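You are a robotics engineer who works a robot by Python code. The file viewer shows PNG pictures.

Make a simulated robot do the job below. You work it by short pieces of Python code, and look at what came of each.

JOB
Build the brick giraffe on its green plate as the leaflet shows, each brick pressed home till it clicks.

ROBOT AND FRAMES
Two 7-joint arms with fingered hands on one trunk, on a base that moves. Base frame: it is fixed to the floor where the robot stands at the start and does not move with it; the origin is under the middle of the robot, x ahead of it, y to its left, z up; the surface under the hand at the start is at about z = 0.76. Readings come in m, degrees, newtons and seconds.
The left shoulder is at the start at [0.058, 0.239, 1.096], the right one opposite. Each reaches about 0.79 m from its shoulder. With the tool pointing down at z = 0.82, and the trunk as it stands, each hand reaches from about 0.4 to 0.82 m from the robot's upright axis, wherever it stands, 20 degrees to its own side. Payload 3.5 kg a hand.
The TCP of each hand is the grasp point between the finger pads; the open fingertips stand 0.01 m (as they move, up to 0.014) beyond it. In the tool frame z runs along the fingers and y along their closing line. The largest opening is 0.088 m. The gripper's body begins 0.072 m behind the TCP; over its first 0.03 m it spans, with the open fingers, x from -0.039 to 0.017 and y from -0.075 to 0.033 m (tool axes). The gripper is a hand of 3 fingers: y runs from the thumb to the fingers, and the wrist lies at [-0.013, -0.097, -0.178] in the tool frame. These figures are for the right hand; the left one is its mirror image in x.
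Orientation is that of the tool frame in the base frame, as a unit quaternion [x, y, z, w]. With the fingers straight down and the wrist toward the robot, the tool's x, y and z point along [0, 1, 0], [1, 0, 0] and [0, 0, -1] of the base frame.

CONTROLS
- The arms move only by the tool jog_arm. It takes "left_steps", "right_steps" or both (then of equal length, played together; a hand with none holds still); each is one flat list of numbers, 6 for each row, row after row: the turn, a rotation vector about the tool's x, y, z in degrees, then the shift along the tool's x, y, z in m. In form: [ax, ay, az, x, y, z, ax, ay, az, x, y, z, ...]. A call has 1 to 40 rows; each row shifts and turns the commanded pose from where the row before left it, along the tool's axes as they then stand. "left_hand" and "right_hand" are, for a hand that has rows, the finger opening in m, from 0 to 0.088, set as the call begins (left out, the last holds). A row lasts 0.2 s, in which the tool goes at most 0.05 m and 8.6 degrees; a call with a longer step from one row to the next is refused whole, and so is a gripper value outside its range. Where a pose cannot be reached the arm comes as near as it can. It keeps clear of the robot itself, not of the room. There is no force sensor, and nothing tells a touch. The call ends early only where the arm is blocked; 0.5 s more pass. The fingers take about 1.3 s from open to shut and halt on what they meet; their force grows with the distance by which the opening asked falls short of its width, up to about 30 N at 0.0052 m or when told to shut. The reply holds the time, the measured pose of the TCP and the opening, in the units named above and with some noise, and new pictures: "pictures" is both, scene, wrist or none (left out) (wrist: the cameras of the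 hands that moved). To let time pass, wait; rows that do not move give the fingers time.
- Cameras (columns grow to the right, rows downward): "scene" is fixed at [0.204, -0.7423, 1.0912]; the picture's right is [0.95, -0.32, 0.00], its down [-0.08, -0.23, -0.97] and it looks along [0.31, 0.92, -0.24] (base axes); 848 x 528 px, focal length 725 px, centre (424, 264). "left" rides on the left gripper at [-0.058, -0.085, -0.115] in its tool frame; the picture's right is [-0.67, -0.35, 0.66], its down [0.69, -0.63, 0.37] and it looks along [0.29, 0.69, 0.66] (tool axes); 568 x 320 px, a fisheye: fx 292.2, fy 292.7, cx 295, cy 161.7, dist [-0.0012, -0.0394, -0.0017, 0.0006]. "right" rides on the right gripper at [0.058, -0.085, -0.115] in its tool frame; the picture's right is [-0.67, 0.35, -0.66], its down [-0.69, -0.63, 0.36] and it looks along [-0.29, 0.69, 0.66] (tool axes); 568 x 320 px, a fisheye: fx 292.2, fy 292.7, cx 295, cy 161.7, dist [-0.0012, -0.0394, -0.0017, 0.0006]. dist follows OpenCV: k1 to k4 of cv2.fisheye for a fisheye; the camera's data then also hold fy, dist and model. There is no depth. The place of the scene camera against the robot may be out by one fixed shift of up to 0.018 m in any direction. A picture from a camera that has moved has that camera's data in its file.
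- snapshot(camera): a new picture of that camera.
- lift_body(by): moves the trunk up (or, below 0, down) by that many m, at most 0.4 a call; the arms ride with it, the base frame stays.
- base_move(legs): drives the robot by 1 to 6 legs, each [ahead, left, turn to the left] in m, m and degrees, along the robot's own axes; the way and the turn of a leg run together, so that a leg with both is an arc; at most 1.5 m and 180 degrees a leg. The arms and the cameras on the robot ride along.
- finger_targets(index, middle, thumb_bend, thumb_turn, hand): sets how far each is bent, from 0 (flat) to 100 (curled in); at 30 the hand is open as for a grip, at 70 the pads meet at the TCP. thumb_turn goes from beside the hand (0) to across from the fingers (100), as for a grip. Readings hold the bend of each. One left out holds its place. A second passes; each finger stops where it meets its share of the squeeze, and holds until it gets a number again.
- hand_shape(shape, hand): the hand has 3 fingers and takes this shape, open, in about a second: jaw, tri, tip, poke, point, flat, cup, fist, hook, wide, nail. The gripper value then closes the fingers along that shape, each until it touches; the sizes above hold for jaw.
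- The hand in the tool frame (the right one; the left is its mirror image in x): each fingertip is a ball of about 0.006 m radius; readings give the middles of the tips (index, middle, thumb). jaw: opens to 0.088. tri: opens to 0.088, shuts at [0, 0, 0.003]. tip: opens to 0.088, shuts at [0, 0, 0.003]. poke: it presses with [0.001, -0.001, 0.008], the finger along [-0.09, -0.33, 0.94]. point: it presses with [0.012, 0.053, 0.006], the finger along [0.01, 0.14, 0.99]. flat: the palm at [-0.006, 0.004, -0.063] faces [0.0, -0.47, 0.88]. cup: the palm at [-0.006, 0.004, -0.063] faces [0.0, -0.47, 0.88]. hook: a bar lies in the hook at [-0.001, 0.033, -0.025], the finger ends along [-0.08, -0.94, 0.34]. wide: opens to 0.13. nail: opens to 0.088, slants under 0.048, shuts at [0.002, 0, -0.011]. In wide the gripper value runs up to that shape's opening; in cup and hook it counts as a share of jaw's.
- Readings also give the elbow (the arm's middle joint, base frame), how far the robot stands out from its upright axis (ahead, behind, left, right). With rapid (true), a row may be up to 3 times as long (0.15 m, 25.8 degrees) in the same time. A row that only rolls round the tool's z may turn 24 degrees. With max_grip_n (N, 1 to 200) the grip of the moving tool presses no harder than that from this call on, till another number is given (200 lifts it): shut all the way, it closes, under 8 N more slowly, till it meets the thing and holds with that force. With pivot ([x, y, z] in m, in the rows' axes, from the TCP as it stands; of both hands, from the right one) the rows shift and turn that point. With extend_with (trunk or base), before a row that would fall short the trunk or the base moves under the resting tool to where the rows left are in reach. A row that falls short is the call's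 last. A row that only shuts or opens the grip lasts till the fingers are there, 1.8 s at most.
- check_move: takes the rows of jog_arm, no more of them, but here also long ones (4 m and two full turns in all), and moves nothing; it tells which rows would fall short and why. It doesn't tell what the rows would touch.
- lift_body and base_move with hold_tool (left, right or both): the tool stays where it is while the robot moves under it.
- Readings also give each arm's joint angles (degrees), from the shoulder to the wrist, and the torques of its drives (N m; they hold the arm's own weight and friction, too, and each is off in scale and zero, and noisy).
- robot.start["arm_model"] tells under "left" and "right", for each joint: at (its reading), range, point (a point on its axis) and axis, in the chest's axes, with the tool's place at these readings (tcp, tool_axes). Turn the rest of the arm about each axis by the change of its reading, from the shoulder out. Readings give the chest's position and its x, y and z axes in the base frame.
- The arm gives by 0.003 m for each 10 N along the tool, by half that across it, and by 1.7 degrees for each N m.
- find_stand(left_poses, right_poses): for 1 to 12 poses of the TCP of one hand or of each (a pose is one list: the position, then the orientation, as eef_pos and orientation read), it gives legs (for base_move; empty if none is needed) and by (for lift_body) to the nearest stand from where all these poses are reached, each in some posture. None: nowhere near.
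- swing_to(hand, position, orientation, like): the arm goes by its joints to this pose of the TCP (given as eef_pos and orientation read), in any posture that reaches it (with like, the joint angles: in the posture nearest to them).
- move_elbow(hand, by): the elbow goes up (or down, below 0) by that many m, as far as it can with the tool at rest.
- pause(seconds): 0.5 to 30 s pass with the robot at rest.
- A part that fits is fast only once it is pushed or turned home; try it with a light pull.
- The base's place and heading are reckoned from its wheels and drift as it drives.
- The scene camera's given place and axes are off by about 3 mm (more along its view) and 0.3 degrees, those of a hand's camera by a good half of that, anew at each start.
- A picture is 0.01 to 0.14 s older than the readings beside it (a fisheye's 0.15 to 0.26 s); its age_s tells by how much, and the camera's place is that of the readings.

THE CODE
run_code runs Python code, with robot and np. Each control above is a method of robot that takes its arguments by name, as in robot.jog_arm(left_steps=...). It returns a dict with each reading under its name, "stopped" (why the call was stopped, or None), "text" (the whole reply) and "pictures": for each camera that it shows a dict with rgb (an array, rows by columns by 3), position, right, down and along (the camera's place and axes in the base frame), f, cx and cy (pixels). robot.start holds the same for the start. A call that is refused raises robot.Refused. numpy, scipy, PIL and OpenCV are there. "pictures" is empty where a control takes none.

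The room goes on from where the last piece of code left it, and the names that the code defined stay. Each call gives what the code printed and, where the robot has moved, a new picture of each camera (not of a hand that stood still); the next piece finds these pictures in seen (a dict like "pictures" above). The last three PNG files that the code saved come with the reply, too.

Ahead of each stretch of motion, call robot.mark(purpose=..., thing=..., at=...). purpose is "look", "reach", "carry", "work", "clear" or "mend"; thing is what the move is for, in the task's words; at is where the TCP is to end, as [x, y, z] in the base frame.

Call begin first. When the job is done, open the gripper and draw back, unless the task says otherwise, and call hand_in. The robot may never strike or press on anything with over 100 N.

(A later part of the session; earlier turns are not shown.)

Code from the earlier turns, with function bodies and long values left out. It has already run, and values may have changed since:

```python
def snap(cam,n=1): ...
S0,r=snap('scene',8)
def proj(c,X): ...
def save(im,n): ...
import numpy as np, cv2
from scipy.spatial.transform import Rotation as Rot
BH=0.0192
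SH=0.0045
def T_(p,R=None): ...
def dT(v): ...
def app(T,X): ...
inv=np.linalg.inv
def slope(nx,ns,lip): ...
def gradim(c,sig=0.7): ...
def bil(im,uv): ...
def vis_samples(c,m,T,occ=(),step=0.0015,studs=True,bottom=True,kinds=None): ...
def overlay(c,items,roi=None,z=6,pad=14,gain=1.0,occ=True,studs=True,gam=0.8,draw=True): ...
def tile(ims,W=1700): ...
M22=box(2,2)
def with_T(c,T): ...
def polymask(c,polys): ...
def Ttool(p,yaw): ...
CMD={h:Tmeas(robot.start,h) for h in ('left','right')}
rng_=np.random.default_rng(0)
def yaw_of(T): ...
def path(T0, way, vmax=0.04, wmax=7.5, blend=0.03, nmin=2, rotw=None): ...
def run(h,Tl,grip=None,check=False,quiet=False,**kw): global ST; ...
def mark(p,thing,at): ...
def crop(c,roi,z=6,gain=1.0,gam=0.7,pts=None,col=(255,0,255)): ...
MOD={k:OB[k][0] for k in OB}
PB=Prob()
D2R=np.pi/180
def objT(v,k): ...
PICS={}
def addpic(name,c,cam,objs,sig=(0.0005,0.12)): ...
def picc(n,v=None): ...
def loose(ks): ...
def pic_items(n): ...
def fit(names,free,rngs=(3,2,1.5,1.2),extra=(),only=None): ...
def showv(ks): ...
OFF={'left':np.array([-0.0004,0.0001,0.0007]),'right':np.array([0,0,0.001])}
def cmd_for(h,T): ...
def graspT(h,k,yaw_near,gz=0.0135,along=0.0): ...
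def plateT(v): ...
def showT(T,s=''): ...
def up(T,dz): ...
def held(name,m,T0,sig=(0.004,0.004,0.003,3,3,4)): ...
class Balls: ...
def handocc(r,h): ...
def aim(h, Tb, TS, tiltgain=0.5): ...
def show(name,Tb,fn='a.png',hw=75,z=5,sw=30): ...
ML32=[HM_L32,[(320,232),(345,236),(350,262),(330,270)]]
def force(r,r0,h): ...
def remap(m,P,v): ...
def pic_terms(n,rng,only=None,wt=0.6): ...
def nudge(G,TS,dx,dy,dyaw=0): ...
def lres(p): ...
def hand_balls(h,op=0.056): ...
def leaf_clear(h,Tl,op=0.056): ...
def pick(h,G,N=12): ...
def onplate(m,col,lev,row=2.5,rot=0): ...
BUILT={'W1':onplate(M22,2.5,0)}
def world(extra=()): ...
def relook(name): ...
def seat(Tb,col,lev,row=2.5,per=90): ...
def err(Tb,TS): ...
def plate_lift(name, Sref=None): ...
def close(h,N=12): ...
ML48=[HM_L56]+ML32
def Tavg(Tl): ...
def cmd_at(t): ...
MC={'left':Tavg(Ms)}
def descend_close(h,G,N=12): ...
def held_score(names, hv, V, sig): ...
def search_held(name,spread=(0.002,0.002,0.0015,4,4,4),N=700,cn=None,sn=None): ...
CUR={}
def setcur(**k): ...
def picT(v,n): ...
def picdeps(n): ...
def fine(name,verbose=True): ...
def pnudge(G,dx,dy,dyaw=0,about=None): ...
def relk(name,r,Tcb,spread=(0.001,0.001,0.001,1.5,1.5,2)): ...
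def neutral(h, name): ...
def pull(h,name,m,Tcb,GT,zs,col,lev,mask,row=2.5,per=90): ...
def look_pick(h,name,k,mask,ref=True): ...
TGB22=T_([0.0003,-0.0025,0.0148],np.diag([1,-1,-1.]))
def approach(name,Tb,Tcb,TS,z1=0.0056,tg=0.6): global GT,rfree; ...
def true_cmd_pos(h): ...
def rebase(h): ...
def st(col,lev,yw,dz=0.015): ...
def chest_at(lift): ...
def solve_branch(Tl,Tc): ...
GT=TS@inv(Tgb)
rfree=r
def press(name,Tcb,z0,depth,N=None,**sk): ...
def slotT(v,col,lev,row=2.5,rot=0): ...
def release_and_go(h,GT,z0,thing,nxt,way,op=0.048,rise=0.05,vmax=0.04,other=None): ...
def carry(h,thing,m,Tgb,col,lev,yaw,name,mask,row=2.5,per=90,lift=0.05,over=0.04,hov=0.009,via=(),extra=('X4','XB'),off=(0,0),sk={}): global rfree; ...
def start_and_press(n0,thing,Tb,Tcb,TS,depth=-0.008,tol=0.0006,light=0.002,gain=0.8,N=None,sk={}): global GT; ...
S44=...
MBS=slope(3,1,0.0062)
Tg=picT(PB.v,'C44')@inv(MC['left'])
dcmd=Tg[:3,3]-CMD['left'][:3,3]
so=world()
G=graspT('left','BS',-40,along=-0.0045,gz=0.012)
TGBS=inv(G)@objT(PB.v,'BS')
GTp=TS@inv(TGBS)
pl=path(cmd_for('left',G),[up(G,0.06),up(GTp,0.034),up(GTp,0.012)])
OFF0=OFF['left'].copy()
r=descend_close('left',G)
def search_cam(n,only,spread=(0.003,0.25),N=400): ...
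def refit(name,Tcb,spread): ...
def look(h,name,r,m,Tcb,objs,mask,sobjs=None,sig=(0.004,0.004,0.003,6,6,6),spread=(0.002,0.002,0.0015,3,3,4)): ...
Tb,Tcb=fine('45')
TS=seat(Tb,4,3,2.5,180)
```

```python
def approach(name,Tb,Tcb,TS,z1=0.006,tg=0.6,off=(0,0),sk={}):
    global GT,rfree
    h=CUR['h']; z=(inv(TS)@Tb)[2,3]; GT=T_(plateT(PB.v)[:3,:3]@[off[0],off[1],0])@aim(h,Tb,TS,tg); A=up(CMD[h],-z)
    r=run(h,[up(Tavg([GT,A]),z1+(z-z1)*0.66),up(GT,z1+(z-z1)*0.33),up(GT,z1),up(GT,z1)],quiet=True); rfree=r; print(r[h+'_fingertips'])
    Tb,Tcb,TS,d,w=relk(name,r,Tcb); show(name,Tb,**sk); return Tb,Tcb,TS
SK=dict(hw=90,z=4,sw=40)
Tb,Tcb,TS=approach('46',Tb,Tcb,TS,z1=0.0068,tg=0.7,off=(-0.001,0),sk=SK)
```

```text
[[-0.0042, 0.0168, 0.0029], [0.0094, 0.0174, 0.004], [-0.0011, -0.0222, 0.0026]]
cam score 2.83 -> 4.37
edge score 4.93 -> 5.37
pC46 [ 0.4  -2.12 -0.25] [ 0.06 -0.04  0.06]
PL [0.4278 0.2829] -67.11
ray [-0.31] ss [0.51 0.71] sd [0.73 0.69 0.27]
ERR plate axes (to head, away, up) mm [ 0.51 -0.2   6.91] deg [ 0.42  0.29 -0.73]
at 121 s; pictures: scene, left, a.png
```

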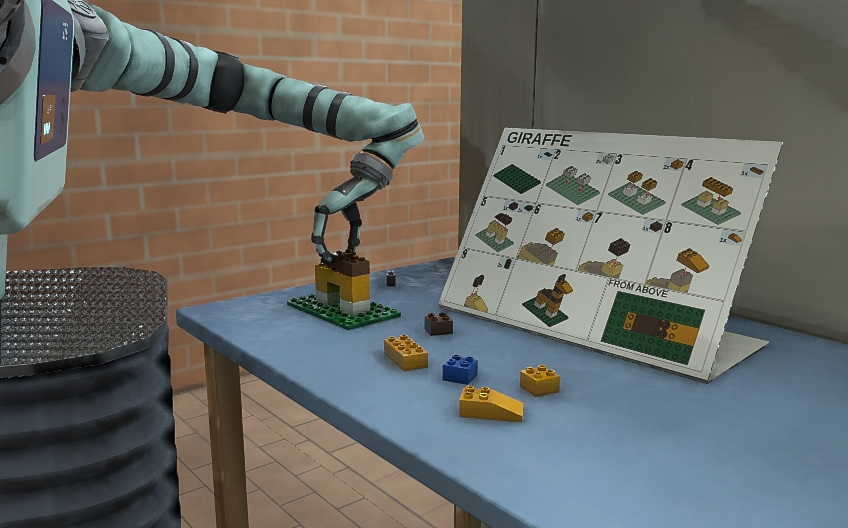

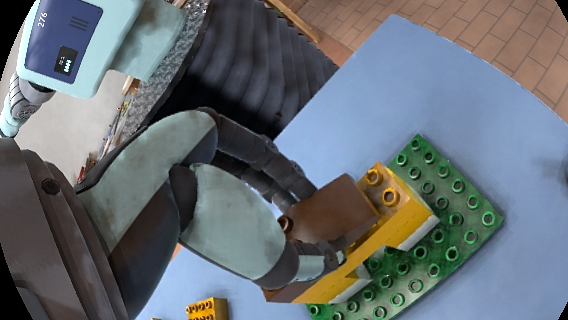

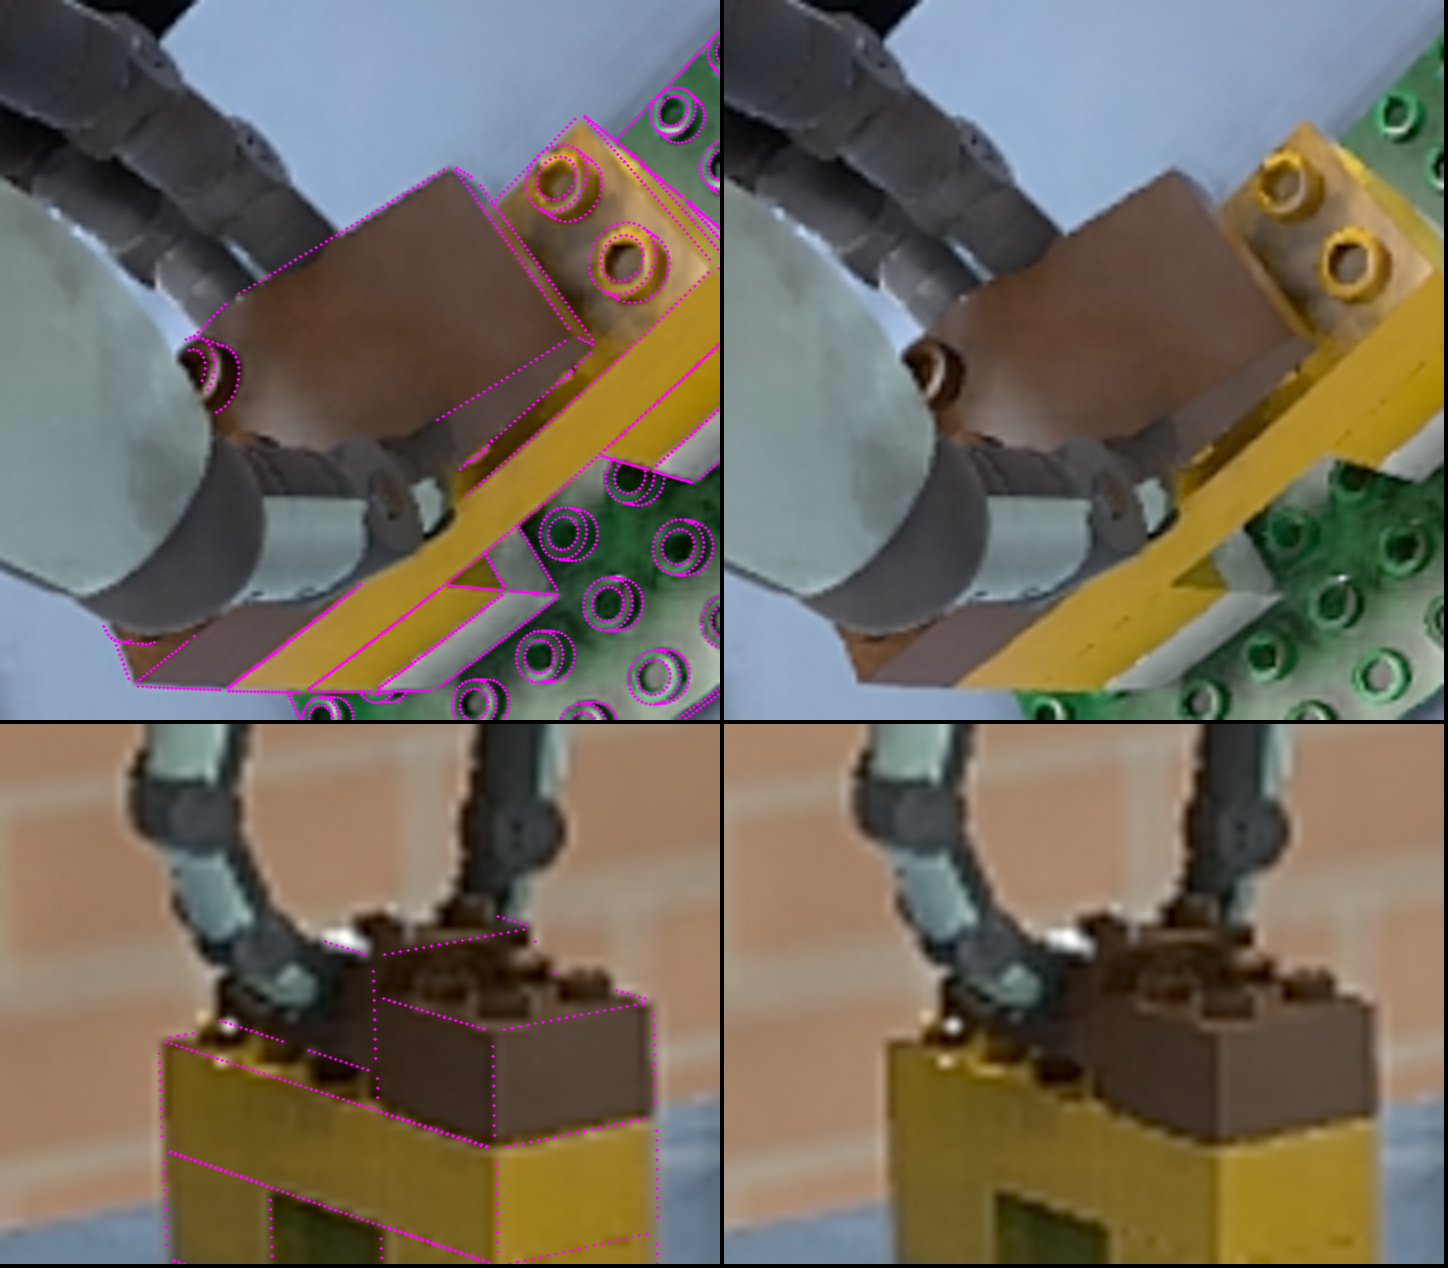

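```python
Tb,Tcb,TS,ok=start_and_press(47,'brown slope brick',Tb,Tcb,TS,depth=-0.012,gain=0.7,light=0.001,N=19,sk=SK,tol=0.0007)
```

```text
force [0.5983 0.0092 3.6543]
cam score 3.04 -> 4.38
edge score 4.86 -> 5.17
pC47 [ 0.65 -1.71  0.5 ] [ 0.06 -0.    0.05]
PL [0.4273 0.2828] -67.09
ray [-0.53] ss [0.49 0.7 ] sd [0.72 0.73 0.34]
ERR plate axes (to head, away, up) mm [ 0.44 -0.08  2.83] deg [-0.22  0.28  0.31]
left t=123.9 stopped=None pos=[0.4242 0.2849 0.8371] yaw=-157.84 tilt=[-0.17 -1.68] meas-cmd=[-0.2 -1.8 12.2]mm grip=0.0248
   q [64.7, 64.0, -66.4, 86.2, 154.0, -118.6, -84.7] elbow [0.2781, 0.4551, 1.09] tq [4.17, 2.72, -0.15, -0.46, -1.16, 0.14, -0.29]
force [-1.4305  2.7617 24.8106] [[-0.006, 0.0161, 0.0033], [0.0094, 0.0174, 0.004], [-0.0011, -0.0222, 0.0026]]
cam score 2.7 -> 4.35
edge score 3.03 -> 5.55
pC47p [ 0.56 -1.55  1.18] [ 0.1  -0.04  0.  ]
PL [0.4274 0.2828] -67.14
ray [0.15] ss [0.54 0.55] sd [0.87 0.93 0.64]
ERR plate axes (to head, away, up) mm [ 0.42 -0.15 -0.36] deg [-0.5  -0.01  0.06]
at 124 s; pictures: scene, left, a.png
```

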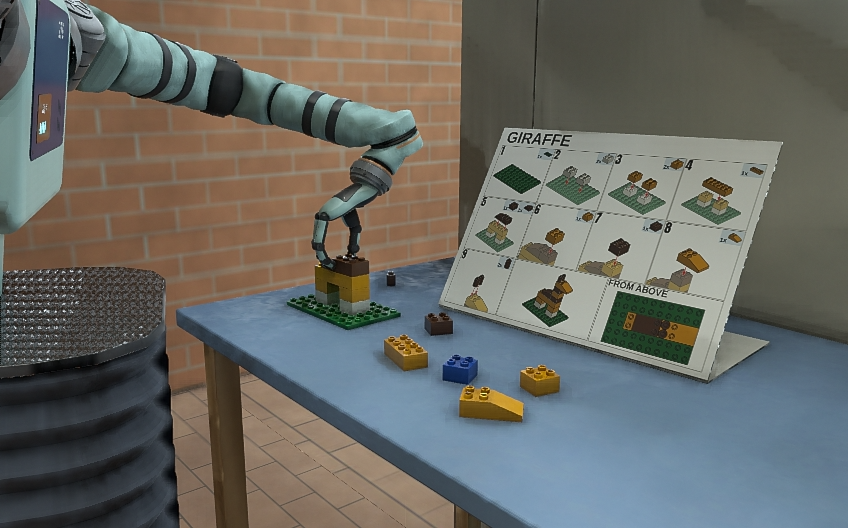

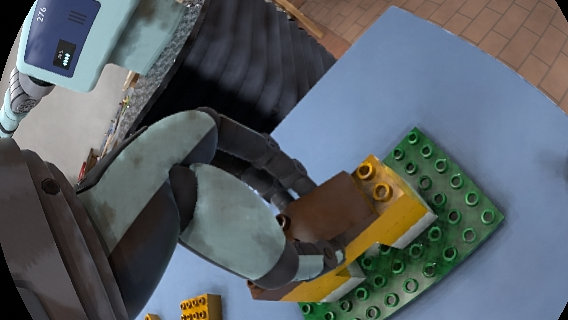

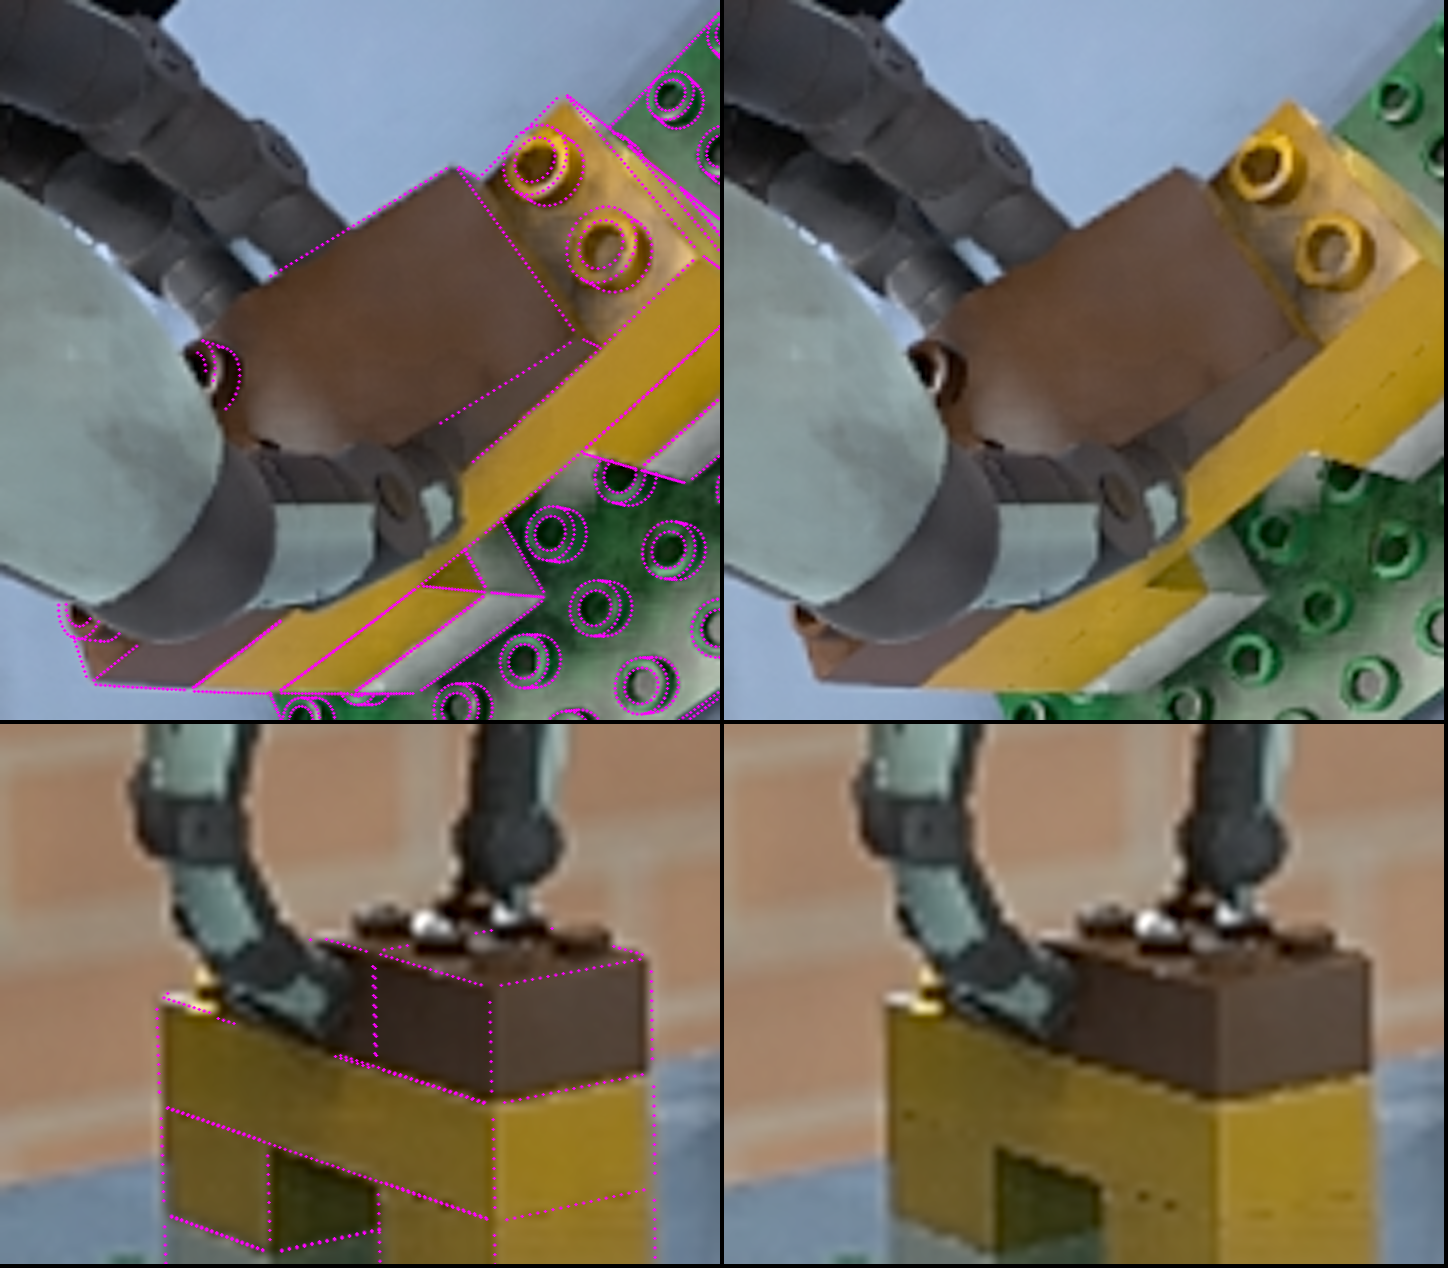

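```python
def pull(h,name,GT,zs,ref,roi=(280,225,410,335),hroi=(250,130,465,320),N=None):
    kw={} if N is None else dict(grip=0.0,max_grip_n=N)
    r=run(h,[up(GT,z) for z in zs],quiet=True,**kw); print('force',force(r,rfree,h))
    C,_=snap(h,5); S,_=snap('scene',2); addpic('S'+name,S,'scene',{}); PICS['C'+name]=dict(c=C)
    A=PICS['S'+ref]['c']
    for nm,(x0,y0,x1,y1) in (('plate head end',(335,312,402,332)),('plate tail end',(284,292,314,316)),('leg',(338,285,372,308))):
        a=cv2.resize(A['rgbf'][y0:y1,x0:x1].astype(np.float32),None,fx=8,fy=8,interpolation=cv2.INTER_CUBIC); b=cv2.resize(S['rgbf'][y0-5:y1+5,x0-5:x1+5].astype(np.float32),None,fx=8,fy=8,interpolation=cv2.INTER_CUBIC)
        mm=cv2.matchTemplate(b,a,cv2.TM_SQDIFF); j,i=np.unravel_index(mm.argmin(),mm.shape); print(nm,'moved right, up (mm):',round((i/8-5)*1.45,1),round(-(j/8-5)*1.45,1))
    save(tile([crop(A,roi,6),crop(S,roi,6),crop(PICS['C'+ref]['c'],hroi,3),crop(C,hroi,3)],1600),'a.png')
z0=neutral('left','47p'); print(z0)
mark('work','brown slope brick (light pull)',up(GT,z0+0.0045))
pull('left','48',GT,[z0-0.005,z0-0.001,z0+0.002,z0+0.0042,z0+0.0042],'47p',N=12)
BUILT['BS']=onplate(MBS,4,3,rot=180)
G=graspT('left','Yc',-83,gz=0.0137); Gc=T_([-0.0015,0,0])@cmd_for('left',G)
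pl=path(CMD['left'],[up(GT,0.04),Ttool([0.47,0.14,0.875],-128),up(Gc,0.06),up(Gc,0.022)],blend=0.02)+[Gc]; run('left',pl,check=True); print(leaf_clear('left',pl,0.048))
```

```text
-0.0025177656964244788
force [-0.3415 -0.298  -1.3651]
plate head end moved right, up (mm): 0.4 1.3
plate tail end moved right, up (mm): -0.7 2.0
leg moved right, up (mm): 0.0 1.4
17 rows: every row is in reach
left fingertips at the last pose, as now bent (base frame): [[0.569, -0.09, 0.775], [0.583, -0.088, 0.775], [0.567, -0.051, 0.776]]
0.111
at 125 s; pictures: scene, left, a.png
```

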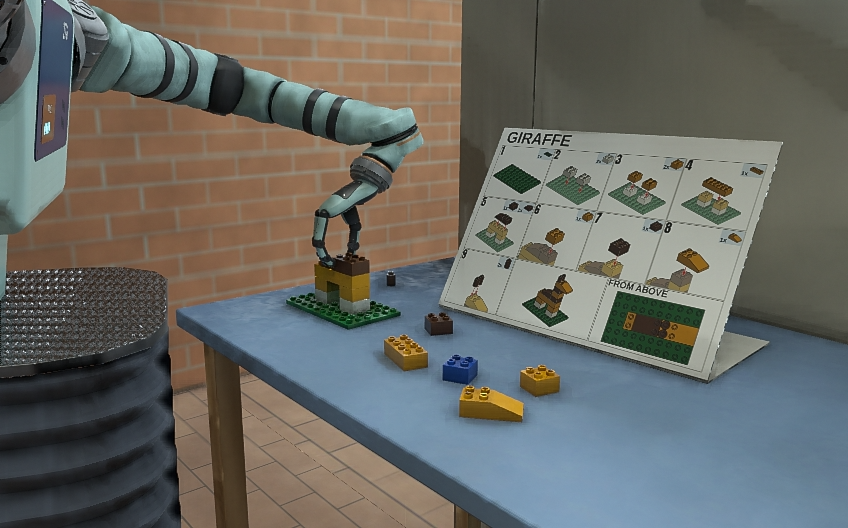

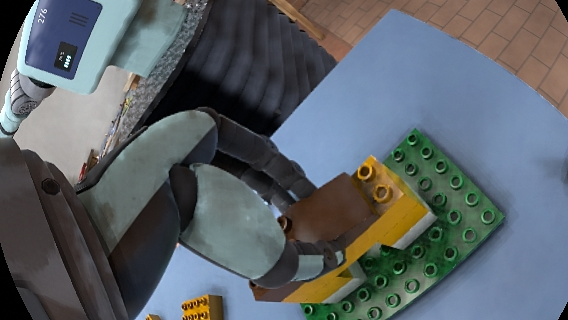

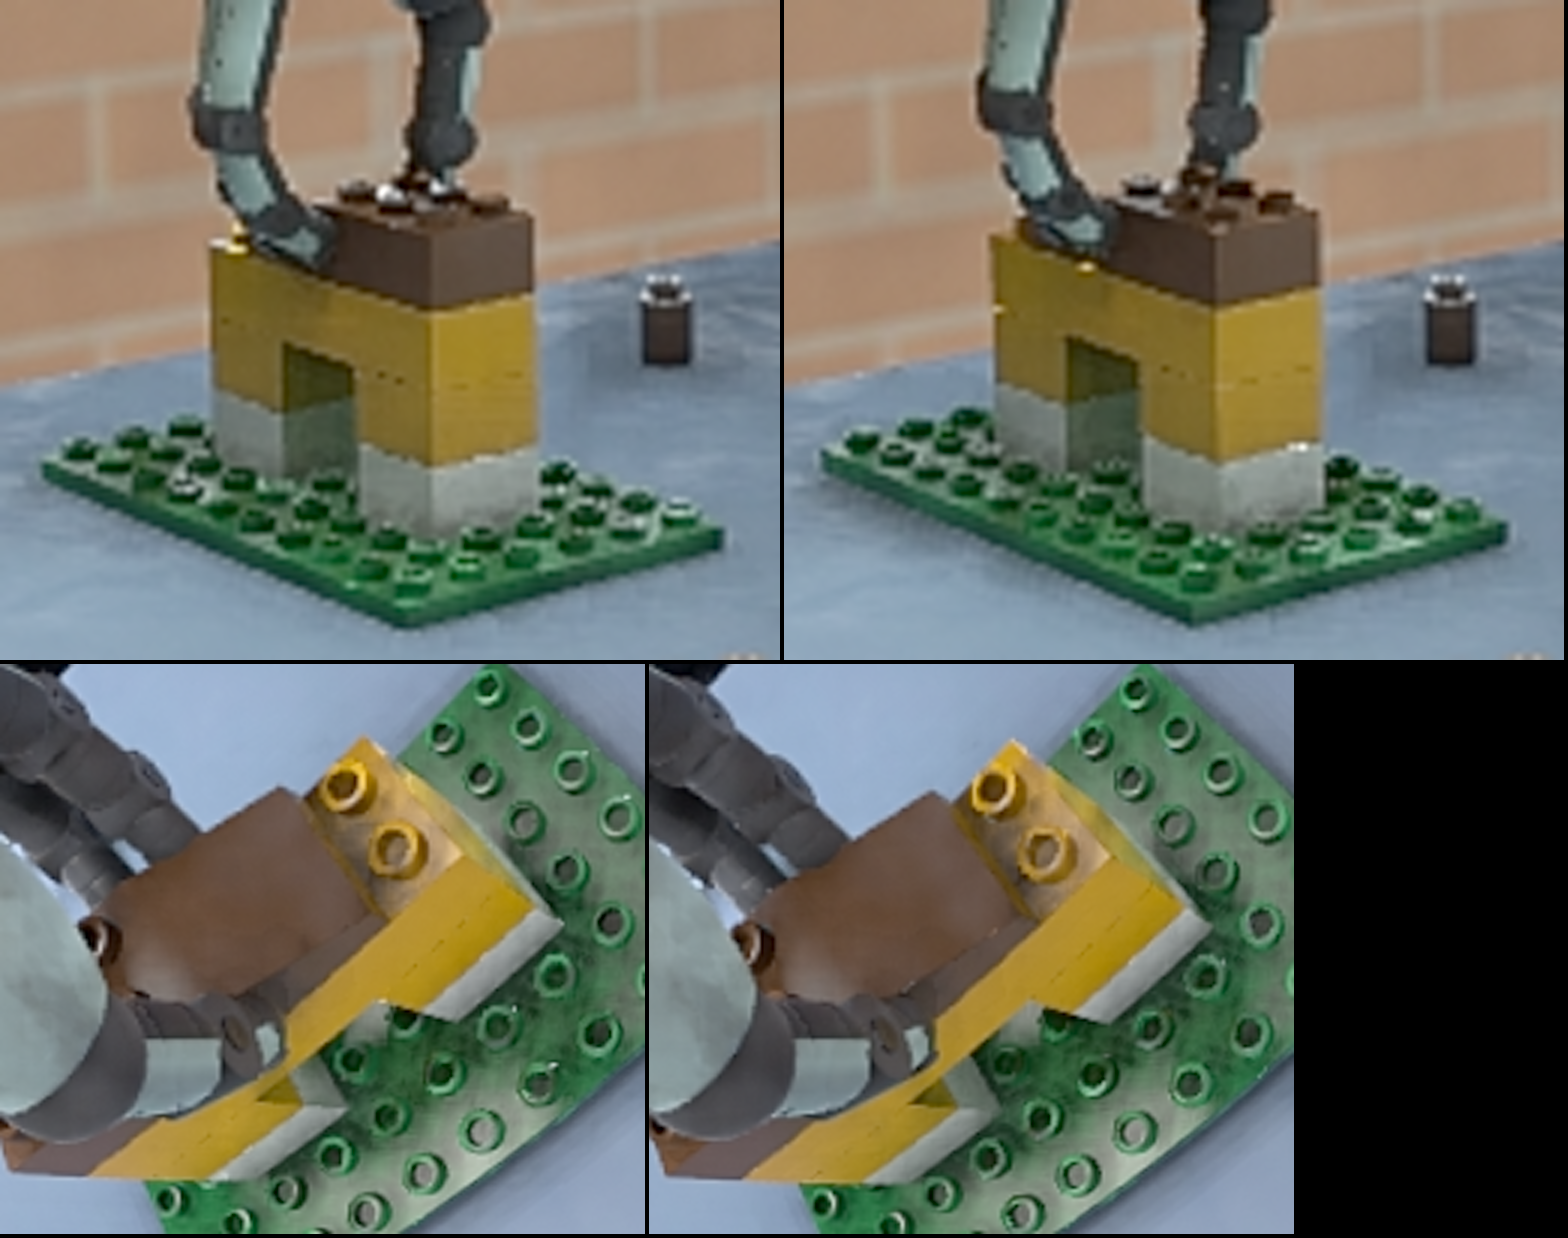

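```python
def struct_clear(h,Tl,op,skip=0):
    B=hand_balls(h,op); m=9
    for T in Tl[skip:]:
        for k,(mm,f,d) in BUILT.items():
            P=app(inv(f(PB.v))@T,B[:,:3]); a=(max(p[0] for p in mm.prof),mm.w/2) if mm.prof else (0.008,0.008)
            dd=np.stack([P[:,0]-np.clip(P[:,0],-a[0],a[0]),P[:,1]-np.clip(P[:,1],-a[1],a[1]),P[:,2]-np.clip(P[:,2],0,BH+SH)],1); m=min(m,(np.linalg.norm(dd,axis=1)-B[:,3]).min())
    return round(m,4)
way=[Ttool([0.47,0.14,0.878],-128),up(Gc,0.06),up(Gc,0.022)]
pl=path(up(GT,z0+0.001),[up(GT,0.046)]+way,blend=0.02); print([struct_clear('left',[T],0.048) for T in pl[:8]])
ck=run('left',pl,check=True); assert 'short' not in ck['text']
r=release_and_go('left',GT,z0+0.001,'brown slope brick','third yellow 2x2 brick',way,rise=0.046)
n=look_pick('left','49','Yc',ML48)
```

```text
[np.float64(0.0054), np.float64(0.0083), np.float64(0.0242), np.float64(0.0241), np.float64(0.0282), np.float64(0.0515), np.float64(0.0806), np.float64(0.1108)]
16 rows: every row is in reach
left fingertips at the last pose, as now bent (base frame): [[0.569, -0.09, 0.797], [0.583, -0.088, 0.797], [0.567, -0.051, 0.798]]
leaflet clearance 0.107
left t=131.6 stopped=None pos=[ 0.5698 -0.0728  0.7995] yaw=-82.55 tilt=[-0.01  0.11] meas-cmd=[ 0.2 -0.2  1.5]mm grip=0.0478
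   q [80.7, 16.6, -74.4, 49.9, 118.5, -56.0, -31.0] elbow [0.3664, 0.217, 1.0509] tq [14.71, 3.78, 5.0, 1.1, 0.25, 0.23, -0.01]
PL [0.4276 0.2834] -66.45
shift [1.  2.5]
Yc [ 0.5721 -0.0724] 7.72
pC49 [-0.41 -0.8  -0.28] [ 0.03 -0.01 -0.01]
true-cmd mm [2.2 0.7 0.1]
brick in tool [ 0.24  0.83 36.98] [179.62  -0.76   0.09]
at 132 s; pictures: scene, left, a.png
```

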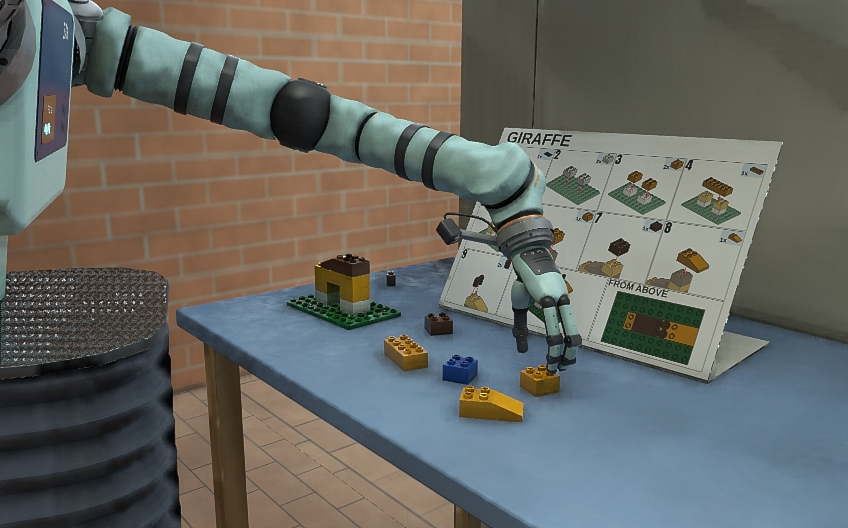

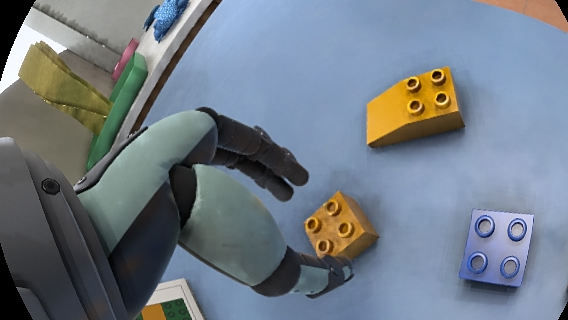

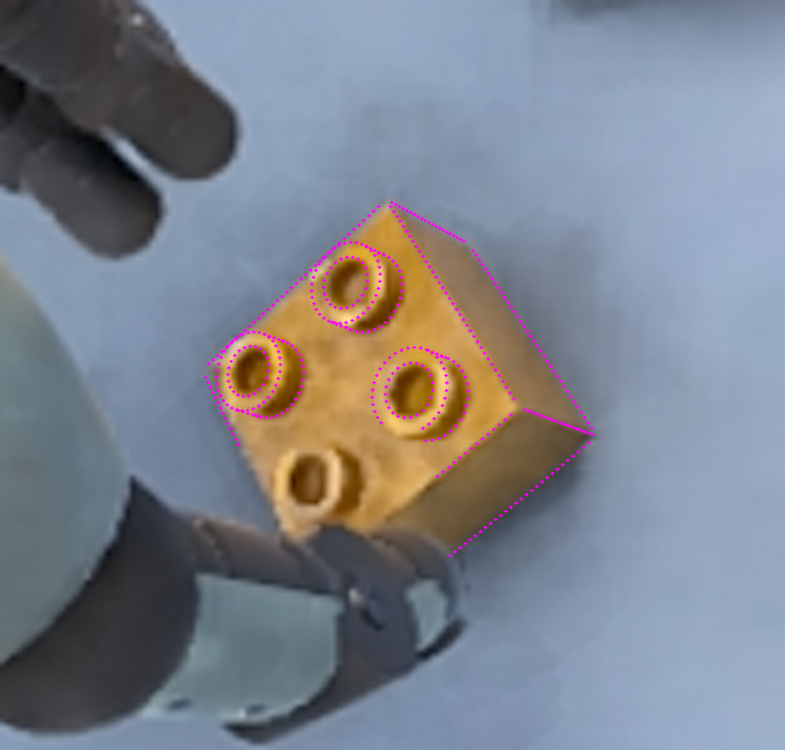

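```python
def local_off(h,n):
    Tg=picT(PB.v,n)@inv(MC[h]); d=Tg[:3,3]-CMD[h][:3,3]; return np.array([d[0],d[1],0.5*(d[2]+0.0007)+0.0009])
def grasp_here(h,G,n,N=12):
    keep=OFF[h].copy(); OFF[h]=local_off(h,n); r=descend_close(h,G,N); OFF[h]=keep; return r
addpic('C49b',PICS['C49']['c'],'left',loose(['YS','XB']),sig=(0.0012,0.12)); PB.v['pC49b']=PB.v['pC49'].copy(); PB.add('YS',PB.v['YS'],[0.001,0.001,2*D2R]); fit(['C49b','S0'],['YS'],(2,1.5,1.2),only=['YS']); showv(['YS'])
G=graspT('left','Yc',-83,gz=0.0137)
r=grasp_here('left',G,n)
pa=PB.v['PL'][2]/D2R
Tb,Tcb,TS=carry('left','third yellow 2x2 brick',M22,TGB22,6.5,4,pa,'50',ML32,lift=0.05,over=0.032,via=[Ttool([0.485,0.13,0.885],-72)])
```

```text
YS [ 0.4973 -0.1115] -29.1
left t=134.0 stopped=None pos=[ 0.5689 -0.0742  0.7796] yaw=-81.98 tilt=[-0.14  0.33] meas-cmd=[-0.  -1.   3.1]mm grip=0.0297
   q [78.9, 14.0, -73.8, 45.7, 117.8, -55.1, -33.9] elbow [0.3575, 0.207, 1.0396] tq [14.59, 3.42, 4.46, 1.29, 0.21, 0.22, 0.01]
[[-0.0054, 0.0173, 0.0036], [0.009, 0.0204, 0.0028], [-0.0001, -0.0233, 0.0025]]
leaflet clearance 0.13
left t=137.9 stopped=None pos=[0.4412 0.2501 0.87  ] yaw=-66.10 tilt=[0.06 0.25] meas-cmd=[ 0.2 -1.8  3. ]mm grip=0.0268
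   q [66.3, 86.7, -75.5, 115.3, 117.6, -40.6, -24.8] elbow [0.204, 0.5118, 1.159] tq [8.99, 7.04, 6.06, 0.22, 0.16, 0.3, 0.02]
[[-0.0054, 0.0173, 0.0036], [0.009, 0.0184, 0.0034], [0.0005, -0.0205, 0.0015]]
cam score 2.43 -> 3.71
edge score 4.67 -> 6.59
pC50 [ 1.86 -0.08 -1.37] [ 0.02  0.09 -0.01]
PL [0.4276 0.2826] -66.35
ray [-0.96] ss [0.57 0.98] sd [0.41 0.58 0.24]
ERR plate axes (to head, away, up) mm [-0.71  2.24  7.3 ] deg [0.93 0.65 1.74]
at 138 s; pictures: scene, left, a.png
```

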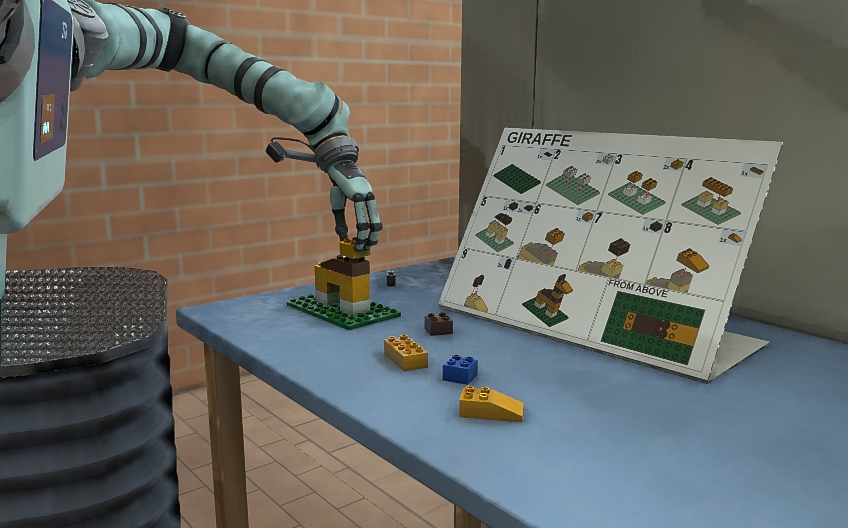

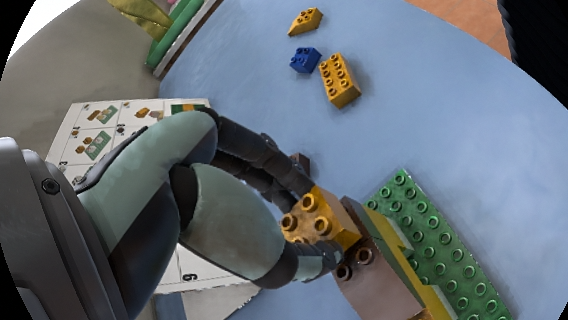

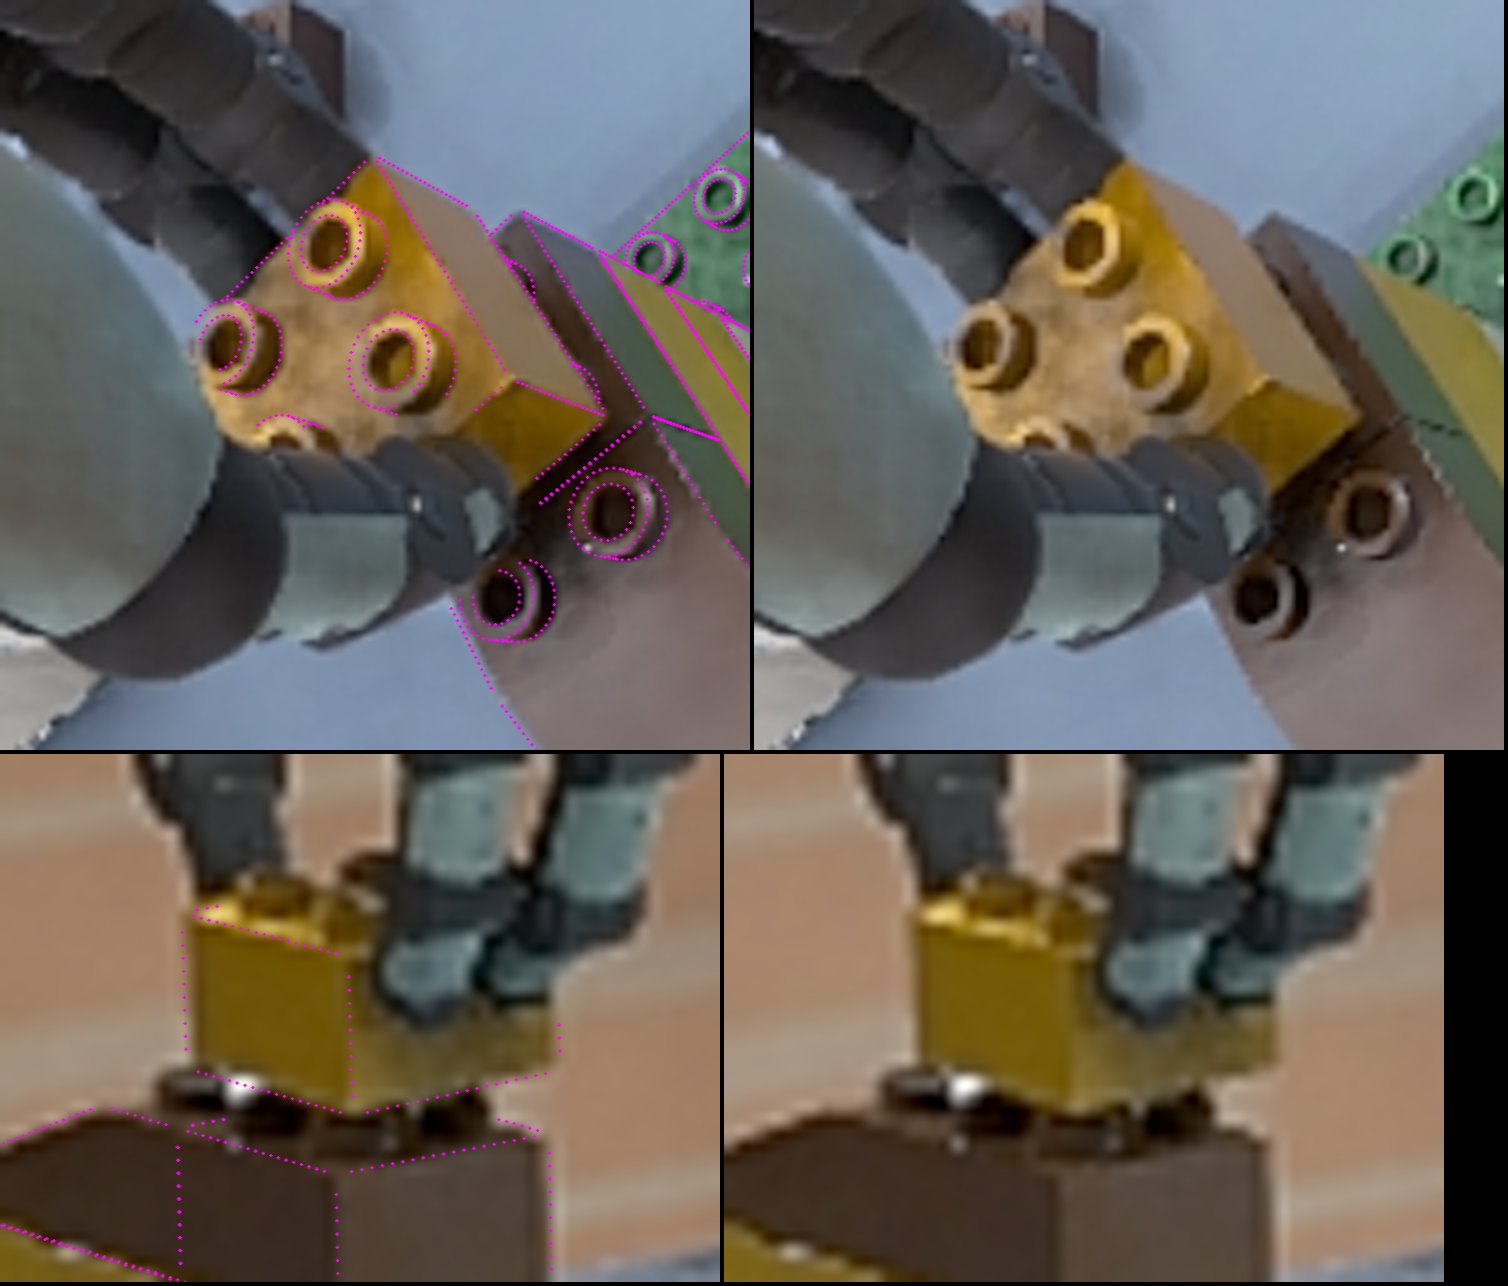

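```python
Tb,Tcb,TS,ok=start_and_press(51,'third yellow 2x2 brick',Tb,Tcb,TS,depth=-0.009,gain=0.95,light=0.0015)
```

```text
force [ 0.3489 -0.287   3.8237]
cam score 3.33 -> 3.78
edge score 6.34 -> 6.67
pC51 [ 0.58 -0.3   0.49] [0.12 0.04 0.02]
PL [0.4279 0.2821] -66.32
ray [-0.9] ss [0.13 0.85] sd [0.4  0.57 0.22]
ERR plate axes (to head, away, up) mm [0.3  0.2  3.47] deg [0.54 0.83 0.26]
left t=140.5 stopped=None pos=[0.4386 0.2482 0.8597] yaw=-67.40 tilt=[ 0.16 -0.2 ] meas-cmd=[-0.7 -2.3  9. ]mm grip=0.0271
   q [64.5, 85.3, -75.1, 113.9, 118.6, -40.2, -28.2] elbow [0.2072, 0.5101, 1.15] tq [3.57, 5.44, 0.57, 0.46, -0.31, -0.77, -0.04]
force [ 2.4312  0.143  13.6808] [[-0.0054, 0.0173, 0.0036], [0.009, 0.0184, 0.0034], [0.0005, -0.0205, 0.0015]]
cam score 2.98 -> 3.81
edge score 4.71 -> 6.4
pC51p [-0.21  0.4  -0.17] [ 0.13 -0.02  0.04]
PL [0.4279 0.2816] -66.19
ray [-0.54] ss [0.2  0.96] sd [0.41 0.61 0.23]
ERR plate axes (to head, away, up) mm [ 0.66  0.29 -0.33] deg [ 0.55 -0.83  0.26]
at 141 s; pictures: scene, left, a.png
```

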